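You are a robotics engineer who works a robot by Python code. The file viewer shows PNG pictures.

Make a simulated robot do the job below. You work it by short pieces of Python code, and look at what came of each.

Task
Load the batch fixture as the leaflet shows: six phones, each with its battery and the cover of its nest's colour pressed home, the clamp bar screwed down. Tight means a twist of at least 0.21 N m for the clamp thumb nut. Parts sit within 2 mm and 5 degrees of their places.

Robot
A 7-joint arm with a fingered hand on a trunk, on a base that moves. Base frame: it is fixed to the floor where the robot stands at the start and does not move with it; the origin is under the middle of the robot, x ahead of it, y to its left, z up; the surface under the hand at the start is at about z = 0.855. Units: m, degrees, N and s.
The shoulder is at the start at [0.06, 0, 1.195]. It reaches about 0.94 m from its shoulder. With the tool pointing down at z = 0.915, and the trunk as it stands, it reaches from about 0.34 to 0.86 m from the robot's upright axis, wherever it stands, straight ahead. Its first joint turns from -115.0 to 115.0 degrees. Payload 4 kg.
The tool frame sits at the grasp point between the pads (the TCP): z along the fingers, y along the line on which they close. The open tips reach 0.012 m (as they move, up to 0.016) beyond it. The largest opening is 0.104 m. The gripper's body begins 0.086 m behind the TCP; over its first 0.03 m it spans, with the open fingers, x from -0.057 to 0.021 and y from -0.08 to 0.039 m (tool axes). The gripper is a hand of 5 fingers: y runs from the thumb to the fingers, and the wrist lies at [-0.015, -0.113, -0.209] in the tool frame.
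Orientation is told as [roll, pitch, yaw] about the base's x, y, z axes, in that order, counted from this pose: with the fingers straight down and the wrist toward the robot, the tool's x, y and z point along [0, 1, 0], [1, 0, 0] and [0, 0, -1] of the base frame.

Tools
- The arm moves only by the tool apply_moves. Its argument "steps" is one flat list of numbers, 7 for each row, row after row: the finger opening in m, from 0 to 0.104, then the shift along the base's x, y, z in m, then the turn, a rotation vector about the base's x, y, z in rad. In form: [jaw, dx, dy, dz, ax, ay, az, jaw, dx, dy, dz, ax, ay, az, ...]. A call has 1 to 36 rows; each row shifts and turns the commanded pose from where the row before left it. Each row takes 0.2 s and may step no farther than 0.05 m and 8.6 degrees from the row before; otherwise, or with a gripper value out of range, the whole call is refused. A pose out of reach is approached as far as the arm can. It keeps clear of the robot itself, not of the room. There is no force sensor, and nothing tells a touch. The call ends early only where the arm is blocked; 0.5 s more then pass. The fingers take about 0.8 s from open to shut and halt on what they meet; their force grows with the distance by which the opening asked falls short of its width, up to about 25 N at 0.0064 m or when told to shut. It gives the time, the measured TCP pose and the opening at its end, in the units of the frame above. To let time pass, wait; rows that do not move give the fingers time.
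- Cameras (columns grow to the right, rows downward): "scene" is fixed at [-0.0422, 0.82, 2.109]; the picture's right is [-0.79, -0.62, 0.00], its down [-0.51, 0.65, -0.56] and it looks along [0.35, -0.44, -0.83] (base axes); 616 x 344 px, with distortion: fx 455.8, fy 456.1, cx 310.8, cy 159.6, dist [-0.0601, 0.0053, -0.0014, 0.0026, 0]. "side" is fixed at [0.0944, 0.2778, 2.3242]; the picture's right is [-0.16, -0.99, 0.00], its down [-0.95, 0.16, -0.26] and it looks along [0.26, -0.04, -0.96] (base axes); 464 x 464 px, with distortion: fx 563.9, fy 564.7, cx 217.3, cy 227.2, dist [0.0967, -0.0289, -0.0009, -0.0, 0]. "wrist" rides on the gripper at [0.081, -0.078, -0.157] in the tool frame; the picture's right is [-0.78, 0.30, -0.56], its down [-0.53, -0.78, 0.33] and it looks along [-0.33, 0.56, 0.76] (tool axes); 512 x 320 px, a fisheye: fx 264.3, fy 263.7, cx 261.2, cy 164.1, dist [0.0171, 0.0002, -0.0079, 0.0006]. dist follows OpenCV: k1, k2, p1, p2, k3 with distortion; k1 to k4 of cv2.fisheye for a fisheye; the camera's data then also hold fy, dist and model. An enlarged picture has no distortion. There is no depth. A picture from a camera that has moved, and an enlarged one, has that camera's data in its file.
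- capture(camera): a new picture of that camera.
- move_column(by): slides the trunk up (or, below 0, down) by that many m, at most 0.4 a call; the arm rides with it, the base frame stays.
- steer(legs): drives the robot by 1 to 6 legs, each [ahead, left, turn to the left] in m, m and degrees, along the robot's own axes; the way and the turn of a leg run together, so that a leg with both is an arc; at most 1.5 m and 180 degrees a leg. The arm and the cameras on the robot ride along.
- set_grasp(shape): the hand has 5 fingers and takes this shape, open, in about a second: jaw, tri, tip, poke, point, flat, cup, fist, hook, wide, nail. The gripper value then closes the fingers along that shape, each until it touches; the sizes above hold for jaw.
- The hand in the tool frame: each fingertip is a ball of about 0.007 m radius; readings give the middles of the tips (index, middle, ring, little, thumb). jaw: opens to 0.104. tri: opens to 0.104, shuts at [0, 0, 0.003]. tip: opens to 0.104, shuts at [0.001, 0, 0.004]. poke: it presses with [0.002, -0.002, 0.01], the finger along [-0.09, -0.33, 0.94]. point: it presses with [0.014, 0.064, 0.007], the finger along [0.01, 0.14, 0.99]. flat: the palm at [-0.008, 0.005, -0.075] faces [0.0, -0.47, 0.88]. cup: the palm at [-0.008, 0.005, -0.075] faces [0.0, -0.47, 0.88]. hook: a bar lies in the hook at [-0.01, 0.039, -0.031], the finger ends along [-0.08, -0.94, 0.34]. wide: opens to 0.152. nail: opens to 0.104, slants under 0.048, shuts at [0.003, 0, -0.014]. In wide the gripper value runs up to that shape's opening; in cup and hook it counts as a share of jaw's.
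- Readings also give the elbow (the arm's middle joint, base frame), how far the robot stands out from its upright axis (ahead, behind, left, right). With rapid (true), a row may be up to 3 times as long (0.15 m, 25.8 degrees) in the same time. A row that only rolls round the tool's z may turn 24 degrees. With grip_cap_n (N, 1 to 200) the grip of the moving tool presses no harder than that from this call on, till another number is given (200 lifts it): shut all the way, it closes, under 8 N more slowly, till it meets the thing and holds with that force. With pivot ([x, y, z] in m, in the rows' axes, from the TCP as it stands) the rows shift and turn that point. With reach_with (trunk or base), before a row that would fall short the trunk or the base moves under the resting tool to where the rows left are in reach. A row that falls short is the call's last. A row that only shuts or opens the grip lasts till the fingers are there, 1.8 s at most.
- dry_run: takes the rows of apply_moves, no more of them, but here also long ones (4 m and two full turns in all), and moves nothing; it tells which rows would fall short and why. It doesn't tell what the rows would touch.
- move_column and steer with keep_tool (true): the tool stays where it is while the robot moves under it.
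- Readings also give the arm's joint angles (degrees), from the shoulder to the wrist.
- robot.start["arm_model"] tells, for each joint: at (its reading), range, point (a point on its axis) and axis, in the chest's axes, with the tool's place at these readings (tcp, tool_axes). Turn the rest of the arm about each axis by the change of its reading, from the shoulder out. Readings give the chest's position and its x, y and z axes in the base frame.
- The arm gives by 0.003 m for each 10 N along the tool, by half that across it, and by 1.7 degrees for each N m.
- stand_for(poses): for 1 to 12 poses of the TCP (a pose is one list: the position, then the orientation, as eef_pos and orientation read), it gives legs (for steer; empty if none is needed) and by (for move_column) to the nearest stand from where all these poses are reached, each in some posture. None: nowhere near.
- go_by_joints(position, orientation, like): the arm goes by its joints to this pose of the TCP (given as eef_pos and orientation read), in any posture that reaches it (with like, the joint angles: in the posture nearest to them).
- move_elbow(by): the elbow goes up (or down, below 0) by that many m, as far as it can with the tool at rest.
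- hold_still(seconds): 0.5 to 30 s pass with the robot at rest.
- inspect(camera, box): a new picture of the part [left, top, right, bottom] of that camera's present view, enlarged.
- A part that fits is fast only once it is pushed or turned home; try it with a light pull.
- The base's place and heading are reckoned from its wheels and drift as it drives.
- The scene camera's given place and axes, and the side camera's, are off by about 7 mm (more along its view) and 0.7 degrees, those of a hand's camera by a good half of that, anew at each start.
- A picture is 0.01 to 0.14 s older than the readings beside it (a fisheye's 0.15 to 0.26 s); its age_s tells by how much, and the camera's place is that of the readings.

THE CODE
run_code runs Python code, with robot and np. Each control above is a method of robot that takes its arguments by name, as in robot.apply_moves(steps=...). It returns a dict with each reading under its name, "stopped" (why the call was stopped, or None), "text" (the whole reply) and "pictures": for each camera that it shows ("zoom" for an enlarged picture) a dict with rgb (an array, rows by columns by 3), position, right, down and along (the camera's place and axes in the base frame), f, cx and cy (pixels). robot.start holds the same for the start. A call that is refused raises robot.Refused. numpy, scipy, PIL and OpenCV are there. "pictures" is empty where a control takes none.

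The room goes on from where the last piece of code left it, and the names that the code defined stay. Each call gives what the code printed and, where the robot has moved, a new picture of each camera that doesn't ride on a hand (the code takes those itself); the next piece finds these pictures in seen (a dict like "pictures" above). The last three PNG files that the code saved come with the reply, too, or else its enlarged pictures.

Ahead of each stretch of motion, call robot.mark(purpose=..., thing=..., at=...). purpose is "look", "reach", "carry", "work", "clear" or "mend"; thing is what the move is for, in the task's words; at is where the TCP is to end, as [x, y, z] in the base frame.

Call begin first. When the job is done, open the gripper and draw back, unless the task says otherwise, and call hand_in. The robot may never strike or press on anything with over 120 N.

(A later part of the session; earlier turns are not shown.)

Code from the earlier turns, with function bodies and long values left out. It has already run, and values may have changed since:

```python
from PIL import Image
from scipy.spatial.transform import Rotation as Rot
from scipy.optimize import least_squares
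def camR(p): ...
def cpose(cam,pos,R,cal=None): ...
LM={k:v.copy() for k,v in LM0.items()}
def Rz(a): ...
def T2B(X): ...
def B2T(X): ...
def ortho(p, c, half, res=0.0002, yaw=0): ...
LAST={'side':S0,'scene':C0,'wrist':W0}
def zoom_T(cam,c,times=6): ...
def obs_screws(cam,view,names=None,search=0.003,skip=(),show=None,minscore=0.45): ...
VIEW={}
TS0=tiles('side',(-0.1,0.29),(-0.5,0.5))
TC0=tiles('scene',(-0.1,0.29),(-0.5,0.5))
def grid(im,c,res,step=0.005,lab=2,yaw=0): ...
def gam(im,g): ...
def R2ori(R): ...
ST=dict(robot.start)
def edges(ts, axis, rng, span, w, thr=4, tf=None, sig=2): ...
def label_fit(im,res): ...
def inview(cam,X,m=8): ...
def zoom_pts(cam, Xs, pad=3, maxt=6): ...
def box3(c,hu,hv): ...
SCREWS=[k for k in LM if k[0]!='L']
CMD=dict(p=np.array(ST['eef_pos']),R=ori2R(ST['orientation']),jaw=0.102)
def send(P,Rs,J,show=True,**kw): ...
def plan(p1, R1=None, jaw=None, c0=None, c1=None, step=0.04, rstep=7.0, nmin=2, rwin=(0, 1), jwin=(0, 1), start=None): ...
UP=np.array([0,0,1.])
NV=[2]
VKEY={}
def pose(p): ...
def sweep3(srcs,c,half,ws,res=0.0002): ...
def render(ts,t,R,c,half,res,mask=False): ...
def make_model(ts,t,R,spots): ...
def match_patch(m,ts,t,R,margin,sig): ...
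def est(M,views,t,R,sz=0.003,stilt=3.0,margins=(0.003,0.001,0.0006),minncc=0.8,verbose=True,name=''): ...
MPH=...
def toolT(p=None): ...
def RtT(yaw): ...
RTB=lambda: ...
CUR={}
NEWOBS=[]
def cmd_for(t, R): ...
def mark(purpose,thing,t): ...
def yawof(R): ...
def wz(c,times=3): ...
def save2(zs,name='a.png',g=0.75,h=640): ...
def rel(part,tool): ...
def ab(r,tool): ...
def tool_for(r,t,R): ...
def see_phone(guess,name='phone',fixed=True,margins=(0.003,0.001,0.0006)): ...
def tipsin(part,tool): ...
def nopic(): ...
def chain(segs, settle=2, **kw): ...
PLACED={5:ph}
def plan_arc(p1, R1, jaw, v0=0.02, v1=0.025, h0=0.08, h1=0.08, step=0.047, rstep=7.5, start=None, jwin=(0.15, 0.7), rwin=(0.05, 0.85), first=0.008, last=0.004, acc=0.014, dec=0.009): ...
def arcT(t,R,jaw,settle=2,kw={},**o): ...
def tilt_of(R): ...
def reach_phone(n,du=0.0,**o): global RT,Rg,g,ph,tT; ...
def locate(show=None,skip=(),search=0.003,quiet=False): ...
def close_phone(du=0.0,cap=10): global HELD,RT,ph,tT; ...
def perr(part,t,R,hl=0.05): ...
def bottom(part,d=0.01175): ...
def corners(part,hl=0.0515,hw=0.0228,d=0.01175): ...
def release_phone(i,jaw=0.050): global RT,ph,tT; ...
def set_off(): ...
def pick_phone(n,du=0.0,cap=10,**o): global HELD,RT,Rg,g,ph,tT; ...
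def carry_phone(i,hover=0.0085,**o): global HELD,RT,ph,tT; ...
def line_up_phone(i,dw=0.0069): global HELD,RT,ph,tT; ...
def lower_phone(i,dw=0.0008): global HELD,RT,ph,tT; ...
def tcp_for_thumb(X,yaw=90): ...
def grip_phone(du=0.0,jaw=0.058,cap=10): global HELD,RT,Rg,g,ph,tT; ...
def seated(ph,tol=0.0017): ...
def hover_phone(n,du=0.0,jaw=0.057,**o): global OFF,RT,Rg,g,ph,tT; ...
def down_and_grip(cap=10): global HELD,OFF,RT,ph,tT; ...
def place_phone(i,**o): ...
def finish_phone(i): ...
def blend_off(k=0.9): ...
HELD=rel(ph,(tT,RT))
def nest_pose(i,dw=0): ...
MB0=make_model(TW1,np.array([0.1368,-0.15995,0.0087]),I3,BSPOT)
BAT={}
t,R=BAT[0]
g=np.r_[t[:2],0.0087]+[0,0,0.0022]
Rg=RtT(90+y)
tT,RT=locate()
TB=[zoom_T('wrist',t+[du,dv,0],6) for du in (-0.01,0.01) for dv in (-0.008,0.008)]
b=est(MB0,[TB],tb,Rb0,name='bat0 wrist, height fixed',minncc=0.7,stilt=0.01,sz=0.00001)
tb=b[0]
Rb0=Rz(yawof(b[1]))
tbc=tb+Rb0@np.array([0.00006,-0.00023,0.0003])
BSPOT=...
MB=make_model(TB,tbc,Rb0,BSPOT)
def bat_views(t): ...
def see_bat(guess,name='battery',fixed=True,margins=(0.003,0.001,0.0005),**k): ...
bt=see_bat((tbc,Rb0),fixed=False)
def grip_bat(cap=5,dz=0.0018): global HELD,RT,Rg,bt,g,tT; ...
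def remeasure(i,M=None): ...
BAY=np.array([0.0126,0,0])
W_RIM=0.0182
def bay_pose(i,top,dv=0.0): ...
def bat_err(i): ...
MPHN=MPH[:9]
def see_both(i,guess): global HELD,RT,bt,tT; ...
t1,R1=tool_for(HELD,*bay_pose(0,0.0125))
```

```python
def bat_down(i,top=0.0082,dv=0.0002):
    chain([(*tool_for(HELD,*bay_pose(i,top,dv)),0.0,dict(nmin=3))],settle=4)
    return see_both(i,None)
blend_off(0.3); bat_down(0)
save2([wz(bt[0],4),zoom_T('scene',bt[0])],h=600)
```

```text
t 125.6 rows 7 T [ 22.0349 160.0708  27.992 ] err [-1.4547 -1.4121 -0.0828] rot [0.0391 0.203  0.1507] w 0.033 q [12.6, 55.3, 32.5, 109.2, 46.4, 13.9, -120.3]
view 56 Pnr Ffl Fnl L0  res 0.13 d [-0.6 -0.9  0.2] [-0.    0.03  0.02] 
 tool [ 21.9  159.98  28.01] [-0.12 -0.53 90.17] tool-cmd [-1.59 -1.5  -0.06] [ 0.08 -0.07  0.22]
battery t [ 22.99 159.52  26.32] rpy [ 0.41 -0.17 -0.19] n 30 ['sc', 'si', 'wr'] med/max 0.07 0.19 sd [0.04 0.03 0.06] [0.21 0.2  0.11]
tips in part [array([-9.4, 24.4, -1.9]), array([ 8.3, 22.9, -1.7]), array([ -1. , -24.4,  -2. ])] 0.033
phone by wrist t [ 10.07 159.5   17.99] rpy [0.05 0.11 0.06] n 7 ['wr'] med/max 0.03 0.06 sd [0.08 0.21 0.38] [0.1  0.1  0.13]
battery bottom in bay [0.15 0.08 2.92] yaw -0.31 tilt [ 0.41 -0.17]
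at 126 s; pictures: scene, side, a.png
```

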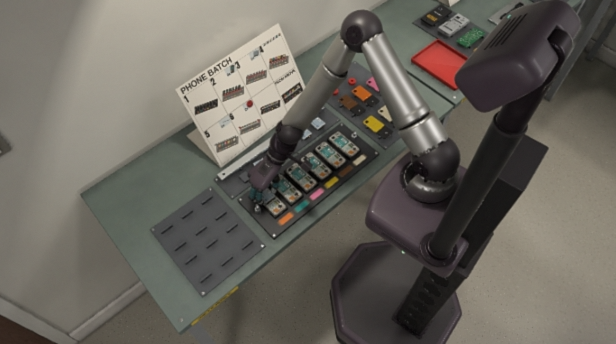

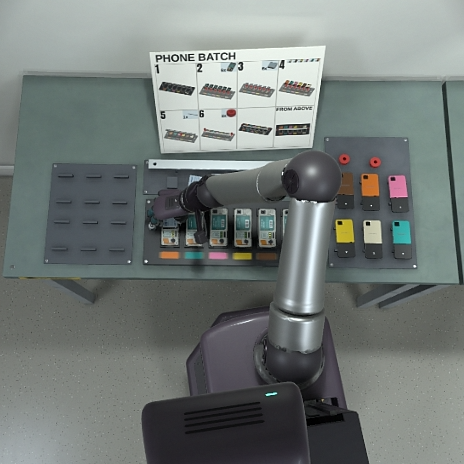

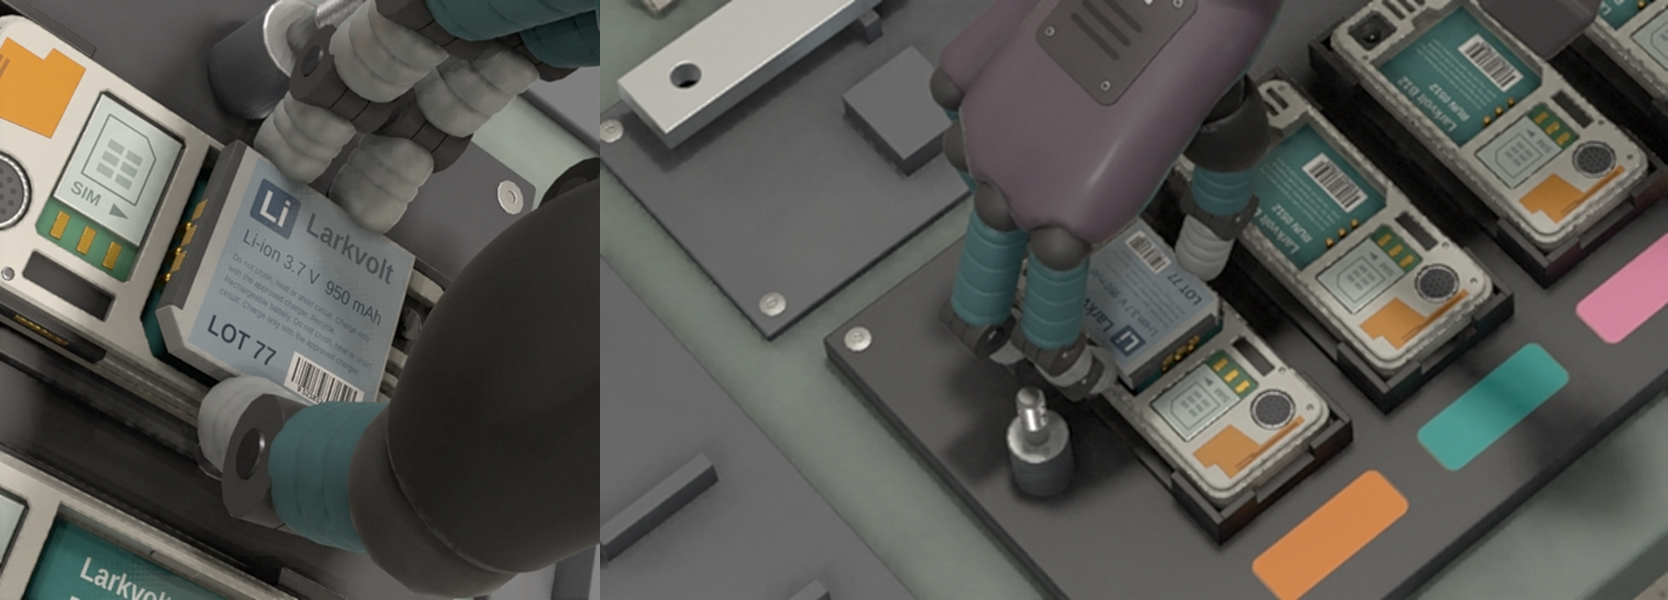

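```python
def find_bat(i,name='battery'):
    t,R=bay_pose(i,0.001); v=[bat_views(t),[zoom_T('scene',t)]]; out=None
    for dz,ro,pi in ((0,0,0),(0.002,8,0),(0.002,-8,0),(0.002,0,7),(0.002,0,-7),(0.004,0,0)):
        a=est(MB,v,t+[0,0,dz],R@Rot.from_euler('xy',[ro,pi],degrees=True).as_matrix(),stilt=15,sz=0.01,minncc=0.72,margins=(0.003,0.001,0.0005),name=name)
        if a is not None: return a
def release_bat(i):
    global bt,tT,RT
    J=[0.030,0.0335,0.037,0.0405,0.0405]
    send([CMD['p']]*len(J),[CMD['R']]*len(J),J)
    tT,RT=locate(); bt=find_bat(i); return bat_err(i)
release_bat(0)
save2([wz(bt[0],4),zoom_T('scene',bt[0])],h=600)
```

```text
t 127.7 rows 5 T [ 22.0349 160.0708  27.792 ] err [-1.4547 -1.4121 -0.2828] rot [0.0391 0.203  0.1507] w 0.0393 q [12.5, 55.3, 32.4, 109.2, 46.4, 13.9, -120.3]
view 57 Pnr Ffl Fnl L0  res 0.15 d [-0.7 -0.8  0.2] [-0.    0.03  0.02] 
 tool [ 21.93 159.94  27.83] [-0.11 -0.5  90.16] tool-cmd [-1.56 -1.54 -0.25] [ 0.09 -0.04  0.21]
battery t [ 23.13 159.51  22.61] rpy [ 0.23 -3.89 -0.46] n 24 ['sc', 'wr'] med/max 0.06 0.15 sd [0.04 0.03 0.06] [0.24 0.22 0.11]
battery bottom in bay [ 0.63  0.05 -0.78] yaw -0.57 tilt [ 0.23 -3.89]
at 128 s; pictures: scene, side, a.png
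```

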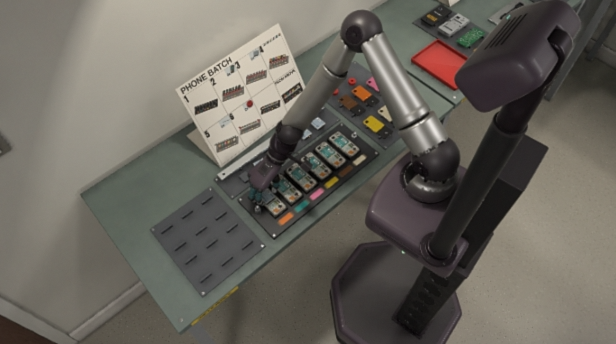

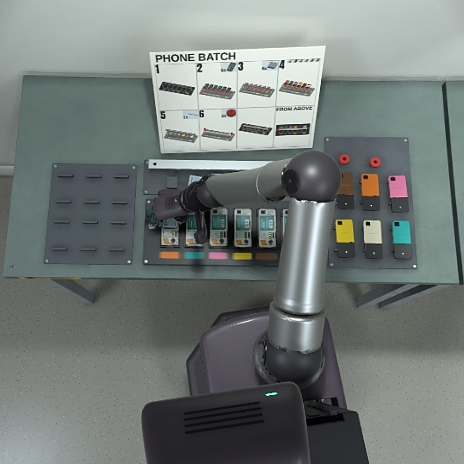

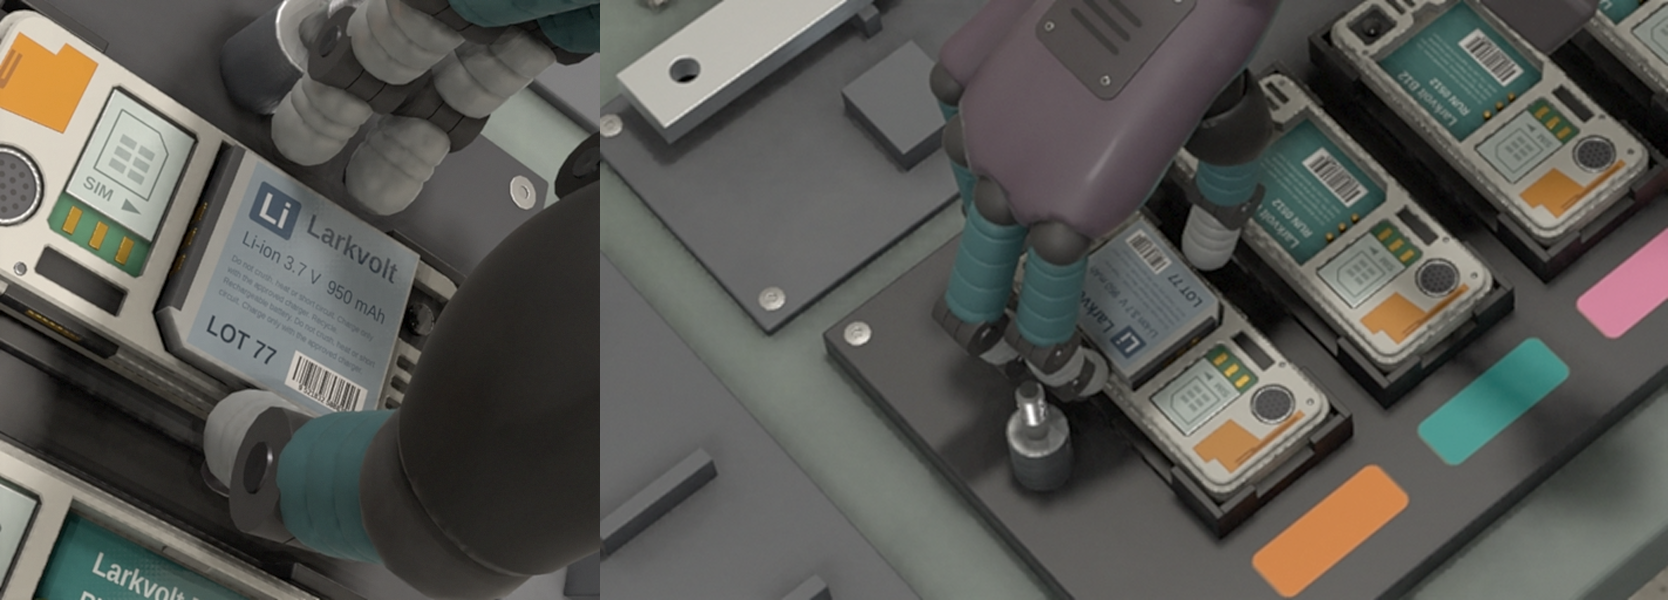

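```python
TIPZ=0.0108
c0=bay_pose(0,0)[0]; Rq=RtT(90)
mark('work','press the battery home',c0+[0,0,TIPZ])
chain([(tT+[0,-0.0003,0.011],Rq,0.040,dict(nmin=2)),(np.r_[c0[:2]+[0.0007,0],0.0385],Rq,0.0,dict(nmin=3)),(np.r_[c0[:2]+[0.0007,0],0.0226+TIPZ-0.0008],Rq,0.0,dict(nmin=3)),
       (np.r_[c0[:2]+[-0.0005,0],0.0226+TIPZ-0.002],Rq,0.0,dict(nmin=2))],settle=4,grip_cap_n=25)
tT,RT=locate(); print(ST['fingertips'])
bt=find_bat(0); bat_err(0); tipsin(bt,(tT,RT))
save2([wz(bt[0],4),zoom_T('scene',bt[0])],h=600)
```

```text
t 132.4 rows 14 T [ 22.9026 160.9292  30.592 ] err [-1.0059 -0.0817 -1.0554] rot [ 0.1386 -0.3088  0.3125] w 0.0 q [12.1, 54.5, 32.2, 109.4, 46.0, 13.8, -119.3]
view 58 Pnr Fnl L0 L1  res 0.08 d [-0.1  0.1 -0.5] [-0.02  0.    0.01] 
 tool [ 22.35 160.13  31.05] [-0.39 -0.21 90.24] tool-cmd [-1.56 -0.88 -0.59] [-0.29 -0.25  0.45]
[[0.0102, 0.003, 0.0036], [-0.0103, -0.0014, 0.0014], [-0.0252, -0.004, -0.0649], [-0.037, -0.0048, -0.07], [0.0003, 0.002, 0.0]]
battery t [ 22.99 159.42  19.68] rpy [0.39 3.16 0.06] n 5 ['sc', 'wr'] med/max 0.02 0.05 sd [0.12 0.11 0.22] [0.73 0.32 0.28]
battery bottom in bay [-0.15 -0.02 -3.71] yaw -0.05 tilt [0.39 3.16]
tips in part [array([-11.2,   3.7,   7.1]), array([ 9.1, -0.6, 10.6]), array([-1.6,  2.8, 11.3])] 0.0
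at 142 s; pictures: scene, side, a.png
```

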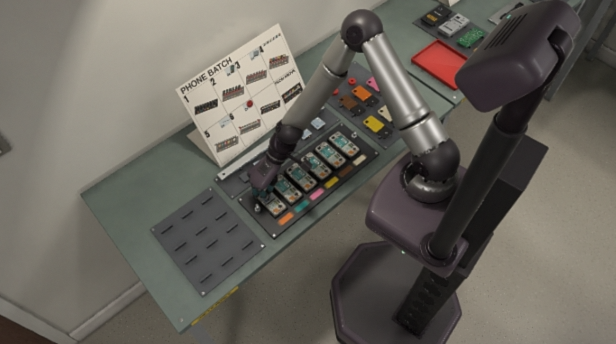

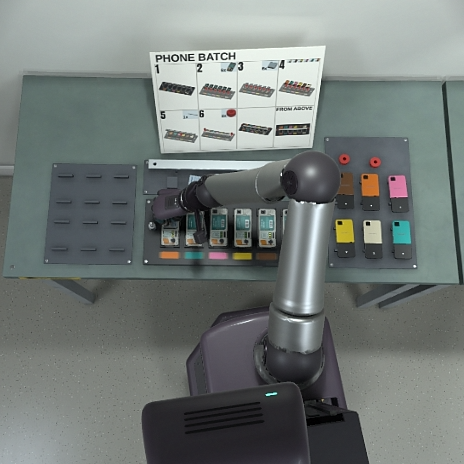

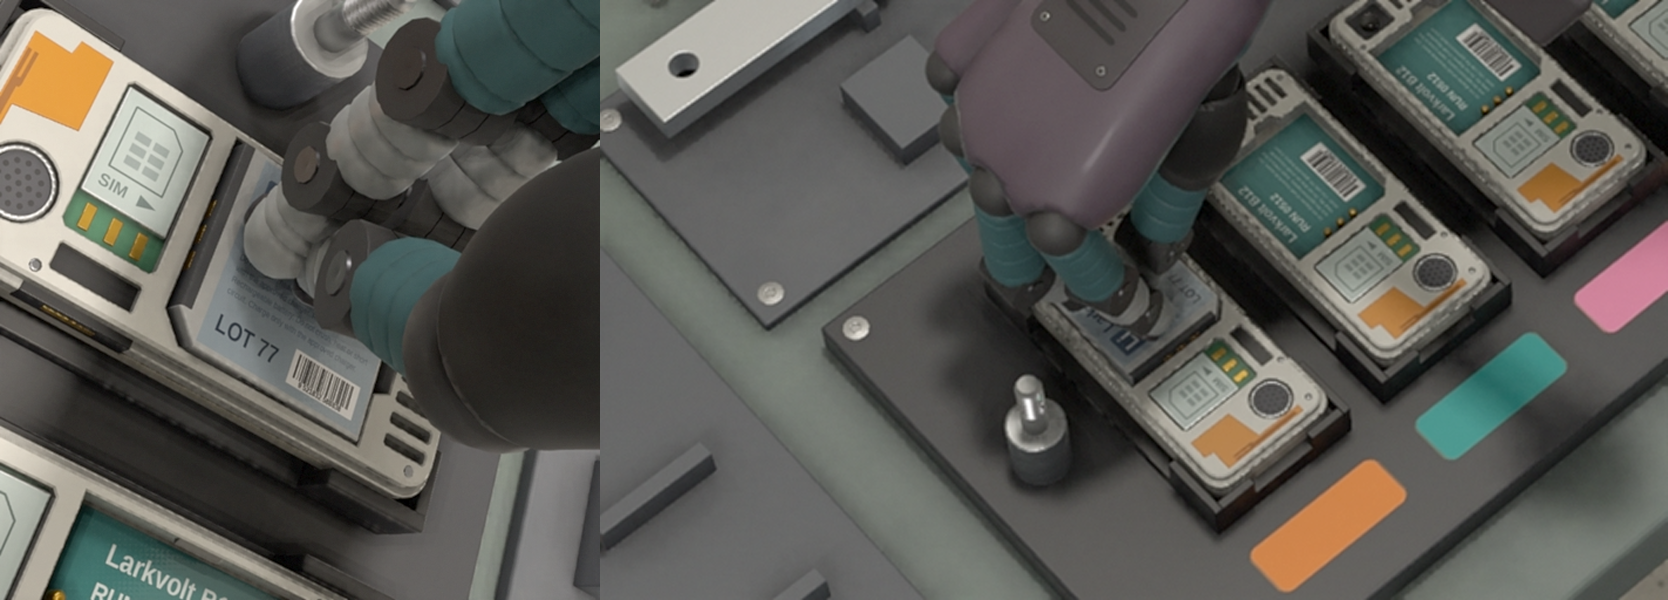

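```python
chain([(np.r_[c0[:2]+[-0.002,0],0.0325],Rq,0.006,dict(nmin=2)),(np.r_[c0[:2]+[-0.002,0],W_RIM+TIPZ-0.005],Rq,0.006,dict(nmin=4))],settle=4)
tT,RT=locate(); print(ST['fingertips'])
bt=find_bat(0); bat_err(0); tipsin(bt,(tT,RT))
save2([wz(bt[0],4),zoom_T('scene',bt[0])],h=600)
```

```text
t 146.7 rows 10 T [ 21.0922 161.4314  29.092 ] err [-1.3186  1.0785  4.4974] rot [ 0.0485 -0.1924  0.1499] w 0.0082 q [11.6, 54.9, 31.8, 109.1, 46.0, 13.7, -118.6]
view 59 Pnr Fnl  res 0.06 d [-1.  -0.5  0.7] [0.01 0.01 0.01] 
 tool [ 20.85 160.73  27.47] [ 0.23  0.15 89.82] tool-cmd [-1.56  0.38  2.88] [-0.06 -0.1   0.27]
[[0.0079, 0.0057, 0.0013], [-0.0085, 0.0048, 0.0002], [-0.0245, -0.0075, -0.0588], [-0.0362, -0.0078, -0.0641], [0.0003, -0.002, -0.0006]]
battery too few patches 1
battery too few patches 1
battery too few patches 1
battery too few patches 1
battery too few patches 1
battery too few patches 1
Traceback (most recent call last):
  File "code79", line 4, in <module>
    bt=find_bat(0); bat_err(0); tipsin(bt,(tT,RT))
                    ~~~~~~~^^^
  File "code75", line 10, in bat_err
    t,R=bay_pose(i,0); bc=bt[0]+bt[1]@[0,0,-0.0052]; e=(bc-t)@R*1e3; y=yawof(R.T@bt[1])
                          ~~^^^
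TypeError: 'NoneType' object is not subscriptable
at 147 s; pictures: scene, side, 1007_zoom.png, 1008_zoom.png, 1009_zoom.png
```

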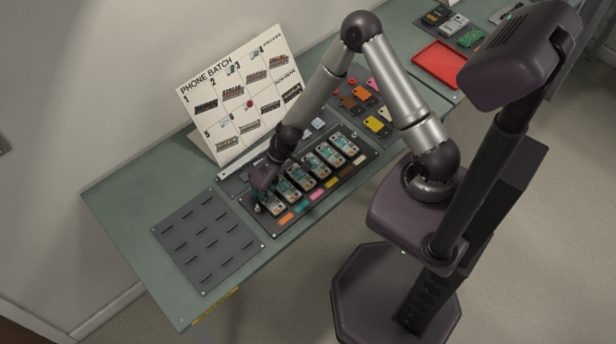

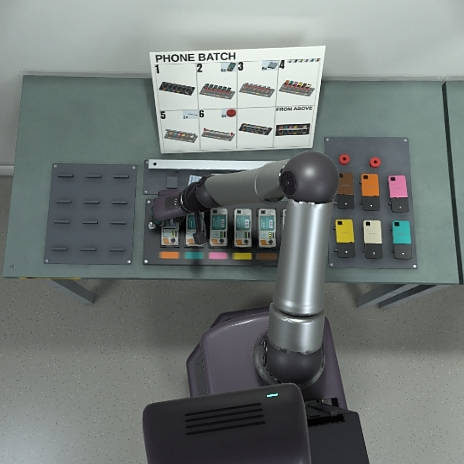

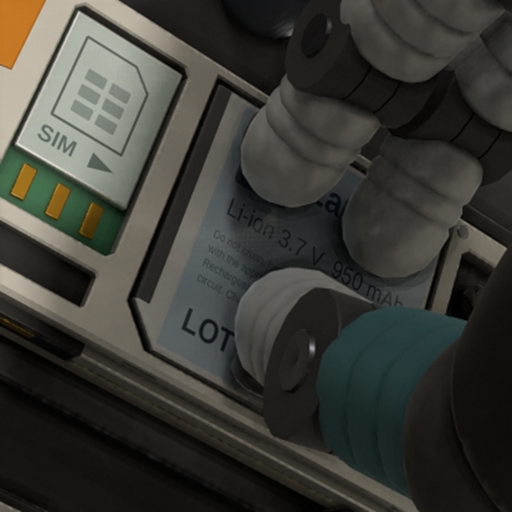

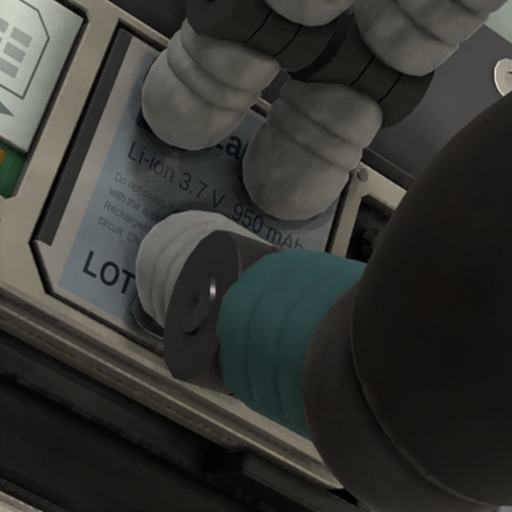

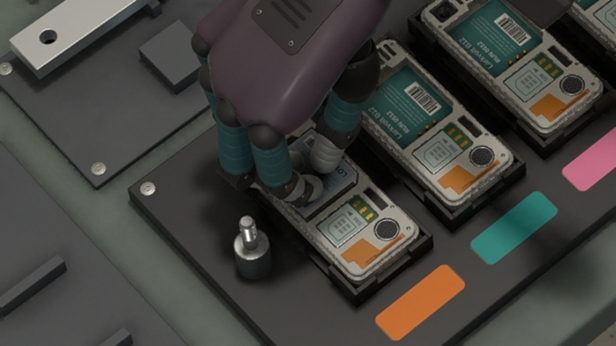

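```python
set_off(); mark('clear','battery pressed home',np.r_[c0[:2],0.05])
chain([(np.r_[c0[:2]+[0.002,0],0.046],Rq,0.03,dict(nmin=3,jwin=(0.5,1)))],settle=3)
tT,RT=locate(); print(ST['fingertips'])
bt=find_bat(0); bat_err(0)
save2([wz(bt[0],4),zoom_T('scene',bt[0])],h=600)
```

```text
t 148.1 rows 6 T [ 25.5185 160.4633  45.492 ] err [-1.0344 -0.7098 -0.308 ] rot [ 0.0995 -0.1005  0.3198] w 0.0305 q [11.2, 51.8, 31.0, 109.3, 45.2, 16.4, -116.7]
view 60 Pnr Ffl Fnl  res 0.06 d [-0.9  0.8  1.6] [ 0.03  0.02 -0.01] 
 tool [ 25.03 159.48  44.84] [-0.12 -0.07 90.22] tool-cmd [-1.53 -1.69 -0.96] [-0.12 -0.07  0.34]
[[0.0092, 0.0221, 0.0038], [-0.009, 0.0214, 0.0041], [-0.0247, -0.007, -0.0547], [-0.0362, -0.008, -0.0611], [0.0001, -0.0229, 0.0032]]
battery t [ 22.59 159.59  18.26] rpy [-0.01 -0.01  0.41] n 19 ['sc', 'wr'] med/max 0.05 0.24 sd [0.04 0.03 0.08] [0.27 0.23 0.11]
battery bottom in bay [-0.26  0.11 -5.14] yaw 0.3 tilt [-0.01 -0.01]
at 148 s; pictures: scene, side, a.png
```

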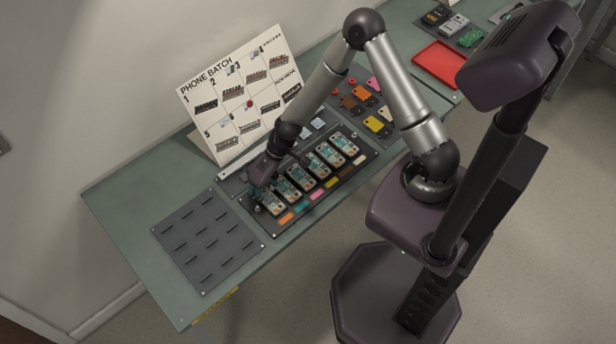

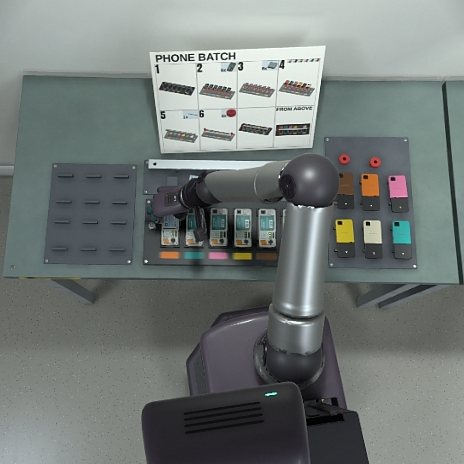

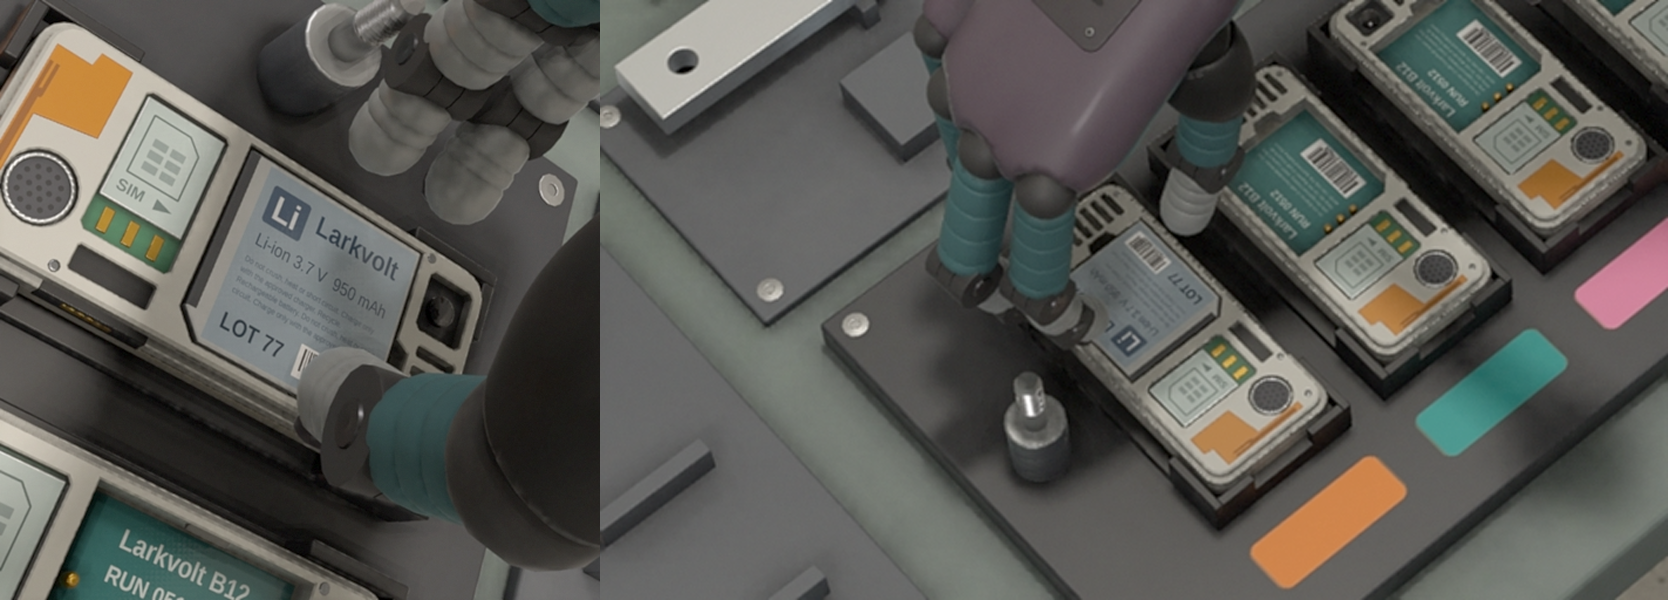

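```python
p=PLACED[0]; a=est(MPHN,[[wz(p[0]+[-0.03,0,0],4)],[zoom_T('scene',p[0])]],*p,margins=(0.0015,0.0006),name='phone0',stilt=0.1,sz=0.0005); print('battery in phone',(bt[0]-a[0])@a[1]*1e3,yawof(a[1].T@bt[1])); PLACED[0]=a
BAY=np.array([0.01232,0,0])
OFF=np.array([-0.0014,-0.0018,-0.0001])
def pick_bat(i,cap=5,dz=0.0018,**o):
    global g,Rg,bt,tT,RT,HELD
    t,R=BAT[i]; y=yawof(R); g=np.r_[t[:2],0.0092]+Rz(y)@np.array([0,0.0003,dz]); Rg=RtT(90+y); set_off()
    mark('reach','battery',g)
    arcT(g+[0,0,0.0005],Rg,0.047,settle=3,dec=0.006,last=0.003,**o)
    tT,RT=locate(); bt=see_bat(BAT[i],fixed=False,sz=0.0005)
    gg=bt[0]+Rz(y)@np.array([0,0.0003,dz]); print('grasp error',((tT-gg)*1e3).round(2))
    blend_off(0.3); p,Rb=cmd_for(gg,Rg)
    send([p,p],[Rb]*2,[0.043,0.0],grip_cap_n=cap)
    tT,RT=locate(quiet=True); bt=see_bat(bt,fixed=False,sz=0.0005); HELD=rel(bt,(tT,RT)); tipsin(bt,(tT,RT)); print('held',HELD[0]*1e3)
def carry_bat(i,top=0.0092):
    remeasure(i)
    set_off(); t1,R1=tool_for(HELD,*bay_pose(i,top))
    mark('carry','battery to its phone',t1)
    arcT(t1,R1,0.0,settle=4,v0=0.015,v1=0.008,h0=0.03,h1=0.022,first=0.005,acc=0.007,dec=0.006,last=0.003)
    return see_both(i,None)
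def aligned(e,y): return abs(e[0])+abs(np.radians(y))*18<0.38 and abs(e[1])+abs(np.radians(y))*20<0.42
pick_bat(1,v0=0.005,v1=0.02,h0=0.02,h1=0.02,jwin=(0,0.6))
e,y=carry_bat(1)
if not aligned(e,y) or e[2]>4.2:
    blend_off(0.3); e,y=bat_down(1,dv=0)
if aligned(e,y): release_bat(1)
save2([wz(bt[0],4),zoom_T('scene',bt[0])],h=500)
```

```text
phone0 t [  9.95 159.35  18.44] rpy [0.03 0.13 0.09] n 14 ['sc', 'wr'] med/max 0.07 0.14 sd [0.03 0.08 0.1 ] [0.1  0.1  0.11]
battery in phone [12.6361  0.2199 -0.1479] 0.3160643292857684
t 150.6 rows 12 T [133.6782  96.8778  11.292 ] err [-1.1371 -1.3247 -0.308 ] rot [0.0151 0.0988 0.2239] w 0.0458 q [14.5, 59.2, 22.7, 94.2, 42.6, 24.7, -114.3]
view 61 Pfr Bnl Ffl L0  res 0.06 d [-1.   0.4  0.8] [0.01 0.02 0.01] 
 tool [132.51  96.08  10.97] [ 0.01 -0.01 81.41] tool-cmd [-2.3  -2.12 -0.63] [ 0.01 -0.01  0.23]
battery t [133.42  96.33   8.75] rpy [ 0.44  0.09 -8.54] n 15 ['wr'] med/max 0.03 0.1 sd [0.19 0.13 0.3 ] [0.23 0.22 0.12]
grasp error [-0.95 -0.54  0.42]
t 152.2 rows 2 T [132.2788  97.3488  11.392 ] err [-3.3529 -1.2995  0.342 ] rot [0.0284 0.1072 0.3041] w 0.0331 q [14.4, 59.3, 22.6, 94.0, 42.6, 24.7, -114.2]
battery t [133.66  96.86   8.72] rpy [ 0.12  0.08 -8.63] n 12 ['wr'] med/max 0.03 0.07 sd [0.2  0.15 0.34] [0.26 0.24 0.12]
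tips in part [array([-9.3, 24.2, -2.7]), array([ 8.9, 23.4, -2.9]), array([ -0.2, -25. ,  -1. ])] 0.0331
held [-0.2085  0.2364  1.401 ]
phone1 t [ 9.74 95.35 18.17] rpy [0.04 0.06 0.1 ] n 28 ['sc', 'si'] med/max 0.13 0.36 sd [0.06 0.04 0.13] [0.1  0.09 0.08]
t 155.1 rows 14 T [22.5861 94.5266 29.492 ] err [-0.6619 -2.4082  0.5911] rot [0.1408 0.0783 0.0558] w 0.0333 q [21.1, 53.0, 31.0, 113.4, 44.9, 17.8, -125.8]
view 63 Pnr Fnl L0 L2  res 0.08 d [-1.1  0.3  0.3] [-0.01  0.01  0.  ] 
 tool [21.89 94.8  28.83] [-0.01 -0.07 90.33] tool-cmd [-1.36 -2.14 -0.07] [ 0.06 -0.11  0.29]
battery t [21.91 94.63 27.61] rpy [-0.37 -0.64  0.46] n 30 ['sc', 'si', 'wr'] med/max 0.1 0.27 sd [0.04 0.03 0.06] [0.22 0.2  0.11]
tips in part [array([-9.1, 24.6, -2.6]), array([ 9.1, 23.8, -3. ]), array([ -0.1, -24.6,  -1.4])] 0.0333
phone by wrist t [ 9.82 95.39 18.28] rpy [0.05 0.06 0.08] n 7 ['wr'] med/max 0.03 0.06 sd [0.08 0.21 0.38] [0.1  0.1  0.13]
battery bottom in bay [-0.09 -0.77  4.21] yaw 0.35 tilt [-0.37 -0.64]
t 156.6 rows 7 T [21.9147 97.8612 28.892 ] err [-1.4978  0.2937  1.1953] rot [ 0.1776 -0.0646  0.1571] w 0.0333 q [21.3, 53.5, 31.2, 113.1, 45.2, 17.9, -125.6]
view 64 Pnr Fnl  res 0.05 d [-0.3  0.3  1. ] [ 0.02 -0.   -0.  ] 
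 tool [22.1  97.13 26.84] [ 0.49 -0.49 89.83] tool-cmd [-1.31 -0.43 -0.86] [-0.07 -0.17  0.09]
battery t [21.59 96.35 26.77] rpy [-0.52  0.37  0.09] n 27 ['sc', 'si', 'wr'] med/max 0.15 0.47 sd [0.04 0.03 0.07] [0.27 0.24 0.14]
tips in part [array([-8.5, 25.3, -3.6]), array([ 9.7, 24.4, -3.8]), array([  0.4, -24. ,  -2.8])] 0.0333
phone by wrist t [ 9.82 96.26 17.51] rpy [0.04 0.06 0.12] n 7 ['wr'] med/max 0.03 0.05 sd [0.08 0.21 0.39] [0.1  0.1  0.13]
battery bottom in bay [-0.5   0.94  3.37] yaw -0.02 tilt [-0.52  0.37]
at 157 s; pictures: scene, side, a.png
```

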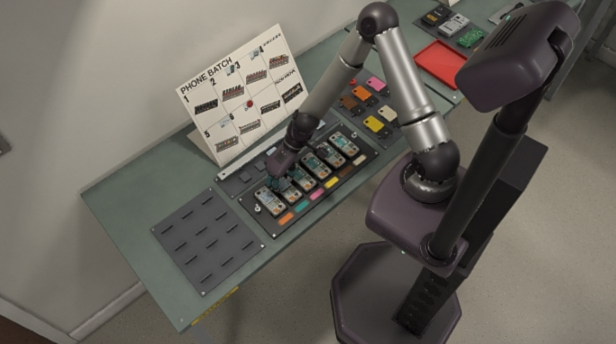

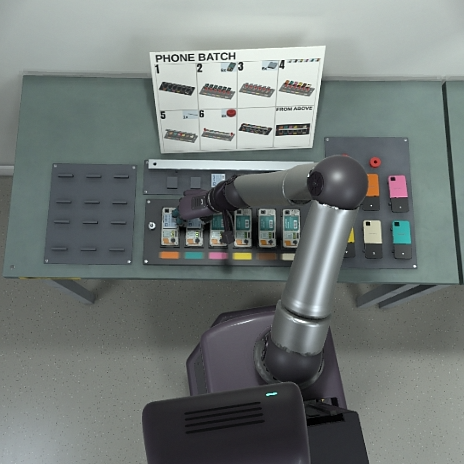

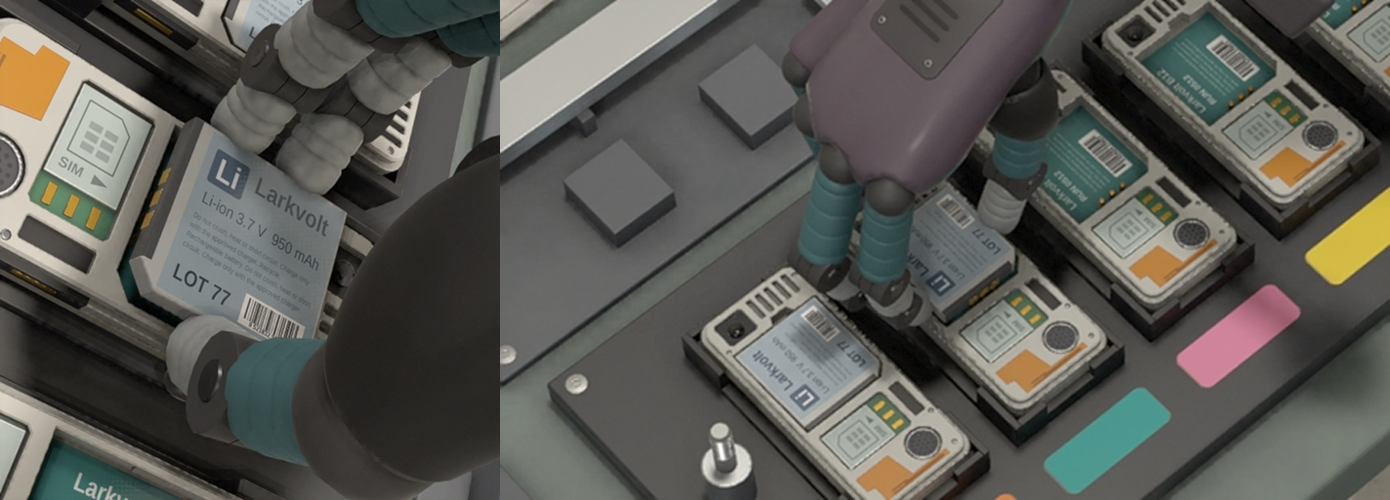

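```python
def obs_labels(cam,view,show=None,skip=()):
    out=[]
    for i in range(6):
        k='L%d'%i; c=B2T(LM[k])
        if k in skip or np.linalg.norm(LM[k]-LAST[cam]['position'])>0.36 or not all(inview(cam,X,2) for X in T2B(box3(c,0.011,0.027))): continue
        z=zoom_pts(cam,box3(c,0.014,0.03)); im=ortho(z,c,(0.014,0.03),0.0001)
        d,lu,lv=label_fit(im,0.0001); ok=abs(lu-0.01795)<0.0005 and abs(lv-0.04835)<0.0007
        pos,R=pose(z); ray=(T2B(c+d)-pos)@R; ray/=np.linalg.norm(ray)
        if ok: out.append(dict(cam=cam,name=k,ray=ray,pos=np.array(z['position']),R=camR(z),view=view))
    return out
def locate(show=None,skip=(),search=0.003,quiet=False,parts=()):
    LAST['wrist']=P=robot.capture(camera='wrist')['pictures']['wrist']
    v=NV[0]; NV[0]+=1; VKEY[tuple(np.round(P['position'],4))]=v; VIEW[v]=np.zeros(6)
    o=obs_screws('wrist',v,names=[k for k in SCREWS if k not in skip and np.linalg.norm(LM[k]-P['position'])<0.42],search=search,show=show,minscore=0.6)+obs_labels('wrist',v,show,skip)
    pts=[(LM[a['name']],a['ray'],0.0001) for a in o]
    pos,R=cpose('wrist',np.array(P['position']),camR(P))
    def f(d):
        out=[]; Rw=Rot.from_rotvec(d[3:]).as_matrix()@R
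        for X,ray,sd in pts:
            x=(X-pos-d[:3])@Rw; out+=list((x-ray*np.linalg.norm(x))/sd)
        return np.r_[out,d[:3]/0.001,d[3:]/np.radians(0.05)]
    s=least_squares(f,np.zeros(6),x_scale=1e-3,loss='soft_l1',f_scale=2.5); VIEW[v]=s.x; n0=len(pts)
    for M,(t,Rp),c in parts:
        zs=[wz(t+Rp@c,4)]; pw,Rw=pose(P)
        for m in M:
            if np.linalg.svd(m['L'])[1][1]<0.4: continue
            a=match_patch(m,zs,t,Rp,0.002,0.00025)
            if a is None or a[1]<0.85: continue
            ray=(T2B(t+Rp@(m['c']+a[0]))-pw)@Rw; pts.append((T2B(t+Rp@m['c']),ray/np.linalg.norm(ray),0.00025))
    if len(pts)>n0: s=least_squares(f,s.x,x_scale=1e-3,loss='soft_l1',f_scale=2.5); VIEW[v]=s.x
    NEWOBS.extend(o)
    t,Rr=toolT(); CUR.update(t=t,R=Rr,cp=CMD['p'].copy(),cR=CMD['R'].copy())
    if not quiet: print('view',v,''.join(a['name']+' ' for a in o),'+',len(pts)-n0,'| tool',np.round(t*1e3,2),R2ori(Rr).round(2),'tool-cmd',np.round((t-B2T(CMD['p']))*1e3,2),(R2ori(Rr)-R2ori(RTB().T@CMD['R'])).round(2))
    return t,Rr
def see_both(i,guess):
    global bt,HELD,tT,RT
    tT,RT=locate()
    p=PLACED[i]; a=est(MPHN,[[wz(p[0]+[-0.03,0,0],4)],[zoom_T('scene',p[0])],[zoom_T('side',p[0])]],*p,margins=(0.0015,0.0006),name='phone',stilt=0.1,sz=0.0003)
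    if a: PLACED[i]=a
    bt=see_bat(guess if guess is not None else ab(HELD,(tT,RT))); HELD=rel(bt,(tT,RT)); tipsin(bt,(tT,RT))
    return bat_err(i)
e,y=see_both(1,bt); nopic()
```

```text
view 65 Pnr Fnl L0 L2  + 0 | tool [22.05 96.24 27.63] [ 0.49 -0.47 89.8 ] tool-cmd [-1.36 -1.32 -0.07] [-0.08 -0.15  0.06]
phone t [ 9.75 95.32 18.31] rpy [0.06 0.06 0.05] n 19 ['sc', 'si', 'wr'] med/max 0.13 0.31 sd [0.03 0.08 0.1 ] [0.1  0.1  0.12]
battery t [22.07 96.08 26.4 ] rpy [-0.09 -0.44 -0.18] n 29 ['sc', 'si', 'wr'] med/max 0.07 0.36 sd [0.04 0.03 0.06] [0.23 0.2  0.11]
tips in part [array([-9.2, 24.6, -2.5]), array([ 9. , 23.8, -3. ]), array([ -0.1, -24.6,  -1.4])] 0.0333
battery bottom in bay [0.04 0.74 3.  ] yaw -0.23 tilt [-0.09 -0.44]
at 157 s; pictures: a.png
```

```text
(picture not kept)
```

```python
def nudge_bat(i,gain=0.85):
    t,R=bay_pose(i,0); e=(bt[0]+bt[1]@[0,0,-0.0052]-t)*[1,1,0]; y=yawof(R.T@bt[1])
    p=CMD['p']-RTB()@e*gain; Rb=Rz(-y*0.7)@CMD['R']
    send([p]*4,[Rb]*4,[0.0]*4); return see_both(i,None)
e,y=nudge_bat(1)
if aligned(e,y): release_bat(1)
save2([wz(bt[0],4),zoom_T('scene',bt[0])],h=500)
```

```text
t 157.5 rows 4 T [22.2947 97.4188 27.992 ] err [-1.0857  0.4766  0.2953] rot [0.1778 0.0361 0.2976] w 0.0321 q [21.1, 53.5, 30.9, 112.9, 44.8, 18.4, -125.6]
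view 66 Pnr Fnl L0 L1 L2  + 0 | tool [21.52 95.73 27.45] [ 0.64 -0.4  90.32] tool-cmd [-1.86 -1.22 -0.24] [ 0.08 -0.08  0.42]
phone t [ 9.83 95.38 18.31] rpy [0.07 0.05 0.05] n 19 ['sc', 'si', 'wr'] med/max 0.13 0.34 sd [0.03 0.09 0.1 ] [0.1  0.1  0.12]
battery t [21.06 95.7  26.06] rpy [ 0.17 -0.61 -0.82] n 29 ['sc', 'si', 'wr'] med/max 0.08 0.32 sd [0.04 0.03 0.06] [0.23 0.2  0.11]
tips in part [array([-9.2, 24.3, -2.4]), array([ 9. , 23.8, -3. ]), array([  0.4, -24.4,  -0.8])] 0.0321
battery bottom in bay [-1.04  0.33  2.66] yaw -0.86 tilt [ 0.17 -0.61]
at 158 s; pictures: scene, side, a.png
```

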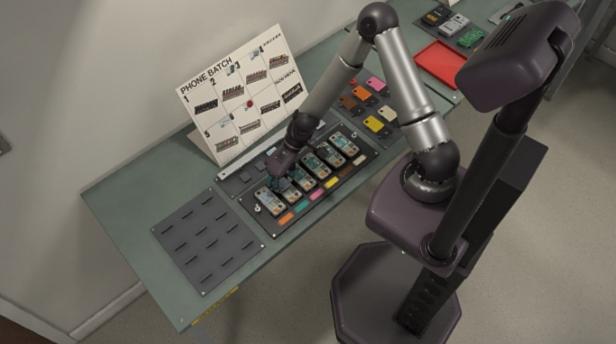

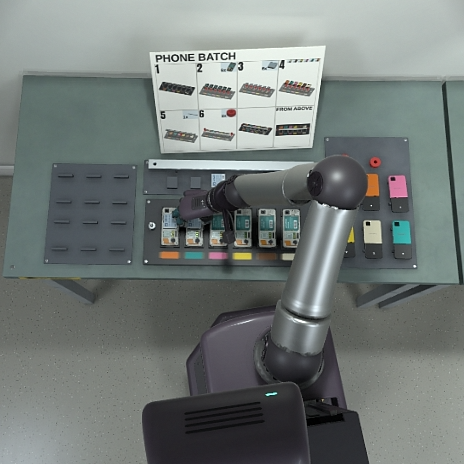

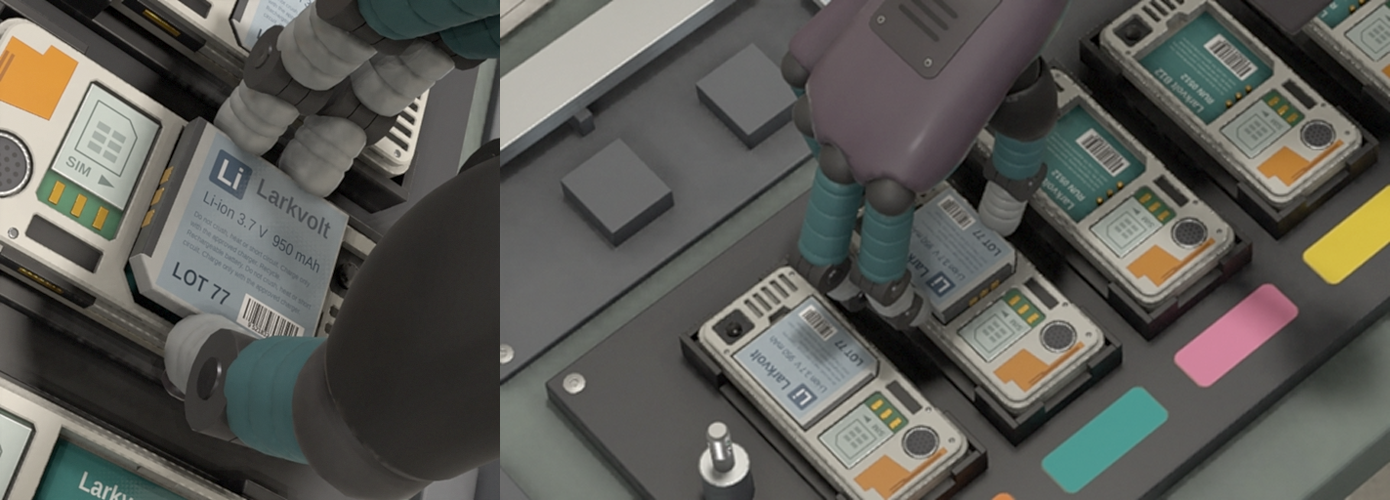

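```python
p=CMD['p']+RTB()@np.array([0.0004,-0.0002,0.0013])
send([p]*5,[CMD['R']]*5,[0.0]*5); e,y=see_both(1,None); nopic()
```

```text
t 158.6 rows 5 T [22.5887 93.9183 29.792 ] err [-1.1917 -2.8239  0.7953] rot [0.1778 0.0361 0.2976] w 0.0322 q [21.1, 53.3, 30.7, 112.8, 44.6, 18.8, -125.4]
view 67 Pnr Fnl L0 L1 L2  + 0 | tool [22.76 94.63 28.46] [ 0.56 -0.42 90.34] tool-cmd [-1.02 -2.11 -0.54] [ 0.   -0.09  0.43]
phone t [ 9.74 95.33 18.39] rpy [0.08 0.06 0.04] n 19 ['sc', 'si', 'wr'] med/max 0.06 0.3 sd [0.03 0.08 0.09] [0.1  0.09 0.11]
battery t [22.53 94.62 26.84] rpy [ 0.4  -0.49 -0.32] n 29 ['sc', 'si', 'wr'] med/max 0.09 0.33 sd [0.04 0.03 0.06] [0.23 0.2  0.11]
tips in part [array([-9.2, 24.3, -2.3]), array([ 9. , 23.7, -2.8]), array([ -0.3, -24.8,  -1. ])] 0.0322
battery bottom in bay [ 0.51 -0.67  3.44] yaw -0.35 tilt [ 0.4  -0.49]
at 159 s; pictures: scene, side, a.png
```

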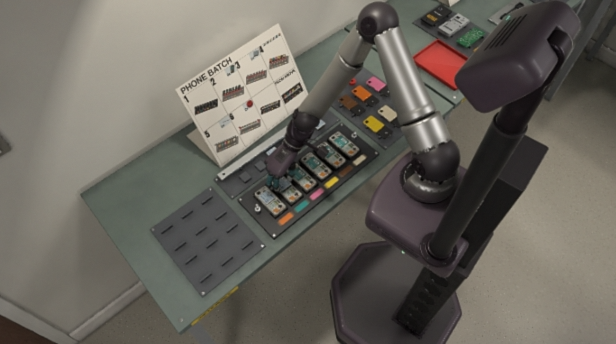

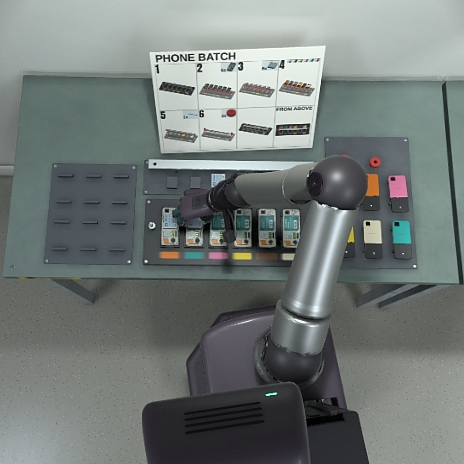

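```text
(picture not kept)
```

```python
def nudge_bat(i,gain=0.9,dz=0.0):
    t,R=bay_pose(i,0); e=(bt[0]+bt[1]@[0,0,-0.0052]-t)*[1,1,0]; y=yawof(R.T@bt[1])
    p=CMD['p']-RTB()@e*gain+UP*dz; Rb=Rz(-y*0.7)@CMD['R']
    send([p]*5,[Rb]*5,[0.0]*5); return see_both(i,None)
e,y=nudge_bat(1,0.85,0.0002)
if aligned(e,y): release_bat(1)
save2([wz(bt[0],4),zoom_T('scene',bt[0])],h=500)
```

```text
t 159.7 rows 5 T [21.3527 94.6201 29.192 ] err [-1.9902 -2.6943 -0.0047] rot [0.0777 0.0362 0.0505] w 0.0318 q [21.0, 53.2, 30.8, 112.9, 44.7, 18.7, -125.3]
view 68 Pnr Fnl L0 L1 L2  + 0 | tool [22.31 95.09 28.59] [ 0.61 -0.42 90.28] tool-cmd [-1.03 -2.22 -0.6 ] [ 0.04 -0.1   0.13]
phone t [ 9.7  95.32 18.25] rpy [0.08 0.05 0.02] n 19 ['sc', 'si', 'wr'] med/max 0.09 0.44 sd [0.03 0.08 0.09] [0.1  0.1  0.11]
battery t [22.05 94.97 27.03] rpy [ 0.39 -0.52 -0.49] n 30 ['sc', 'si', 'wr'] med/max 0.08 0.27 sd [0.03 0.03 0.06] [0.22 0.2  0.11]
tips in part [array([-9.2, 24.4, -2.3]), array([ 9. , 23.9, -2.9]), array([  1.3, -24.8,  -1.3])] 0.0318
battery bottom in bay [ 0.08 -0.32  3.63] yaw -0.52 tilt [ 0.39 -0.52]
at 160 s; pictures: scene, side, a.png
```

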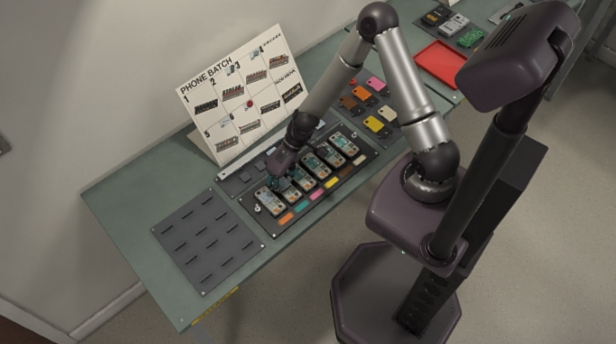

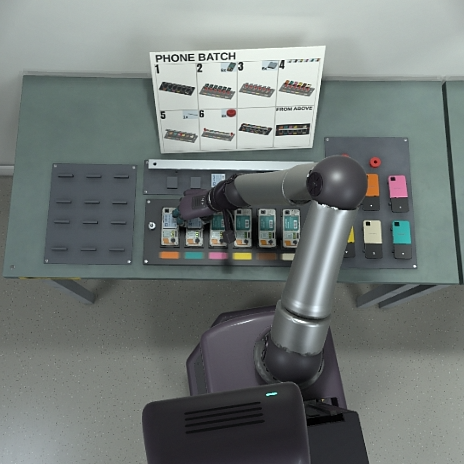

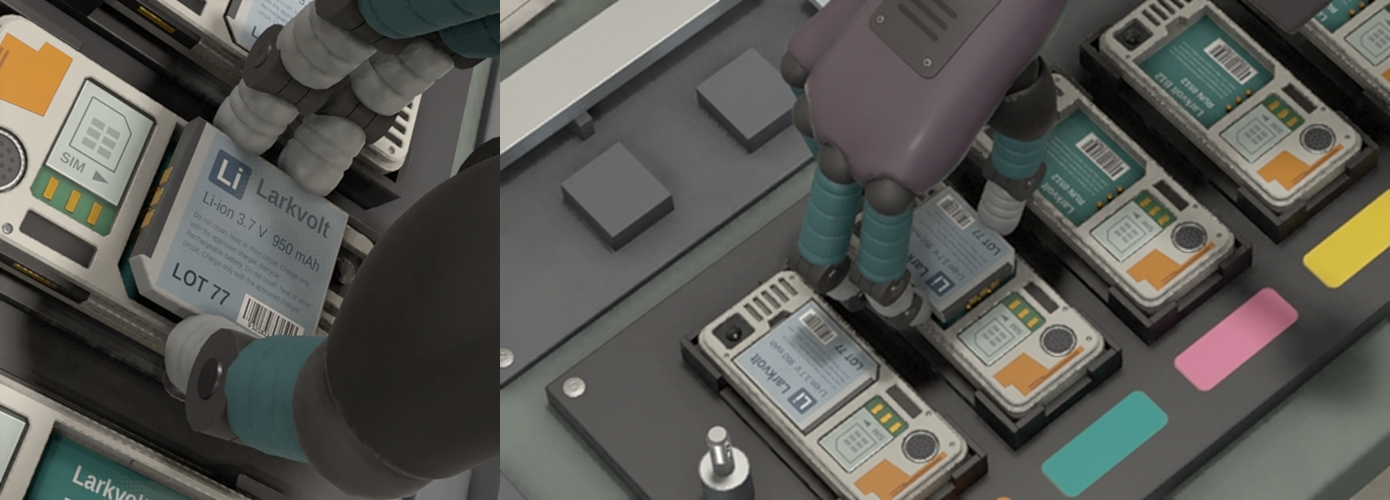

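```python
def aligned(e,y): return abs(e[0])+abs(np.radians(y))*18<0.45 and abs(e[1])+abs(np.radians(y))*20<0.55
release_bat(1)
save2([wz(bt[0],4),zoom_T('scene',bt[0])],h=500)
```

```text
t 161.8 rows 5 T [21.4513 94.637  29.192 ] err [-1.8916 -2.6775 -0.0047] rot [0.0777 0.0362 0.0505] w 0.0379 q [21.0, 53.2, 30.8, 112.9, 44.7, 18.7, -125.3]
view 69 Pnr Fnl L0 L1 L2  + 0 | tool [22.29 95.14 28.63] [ 0.61 -0.43 90.28] tool-cmd [-1.06 -2.18 -0.57] [ 0.05 -0.11  0.13]
battery t [22.77 95.43 19.99] rpy [0.3  4.94 0.25] n 23 ['sc', 'wr'] med/max 0.08 0.23 sd [0.04 0.03 0.07] [0.21 0.18 0.11]
battery bottom in bay [ 0.3   0.14 -3.39] yaw 0.22 tilt [0.3  4.94]
at 162 s; pictures: scene, side, a.png
```

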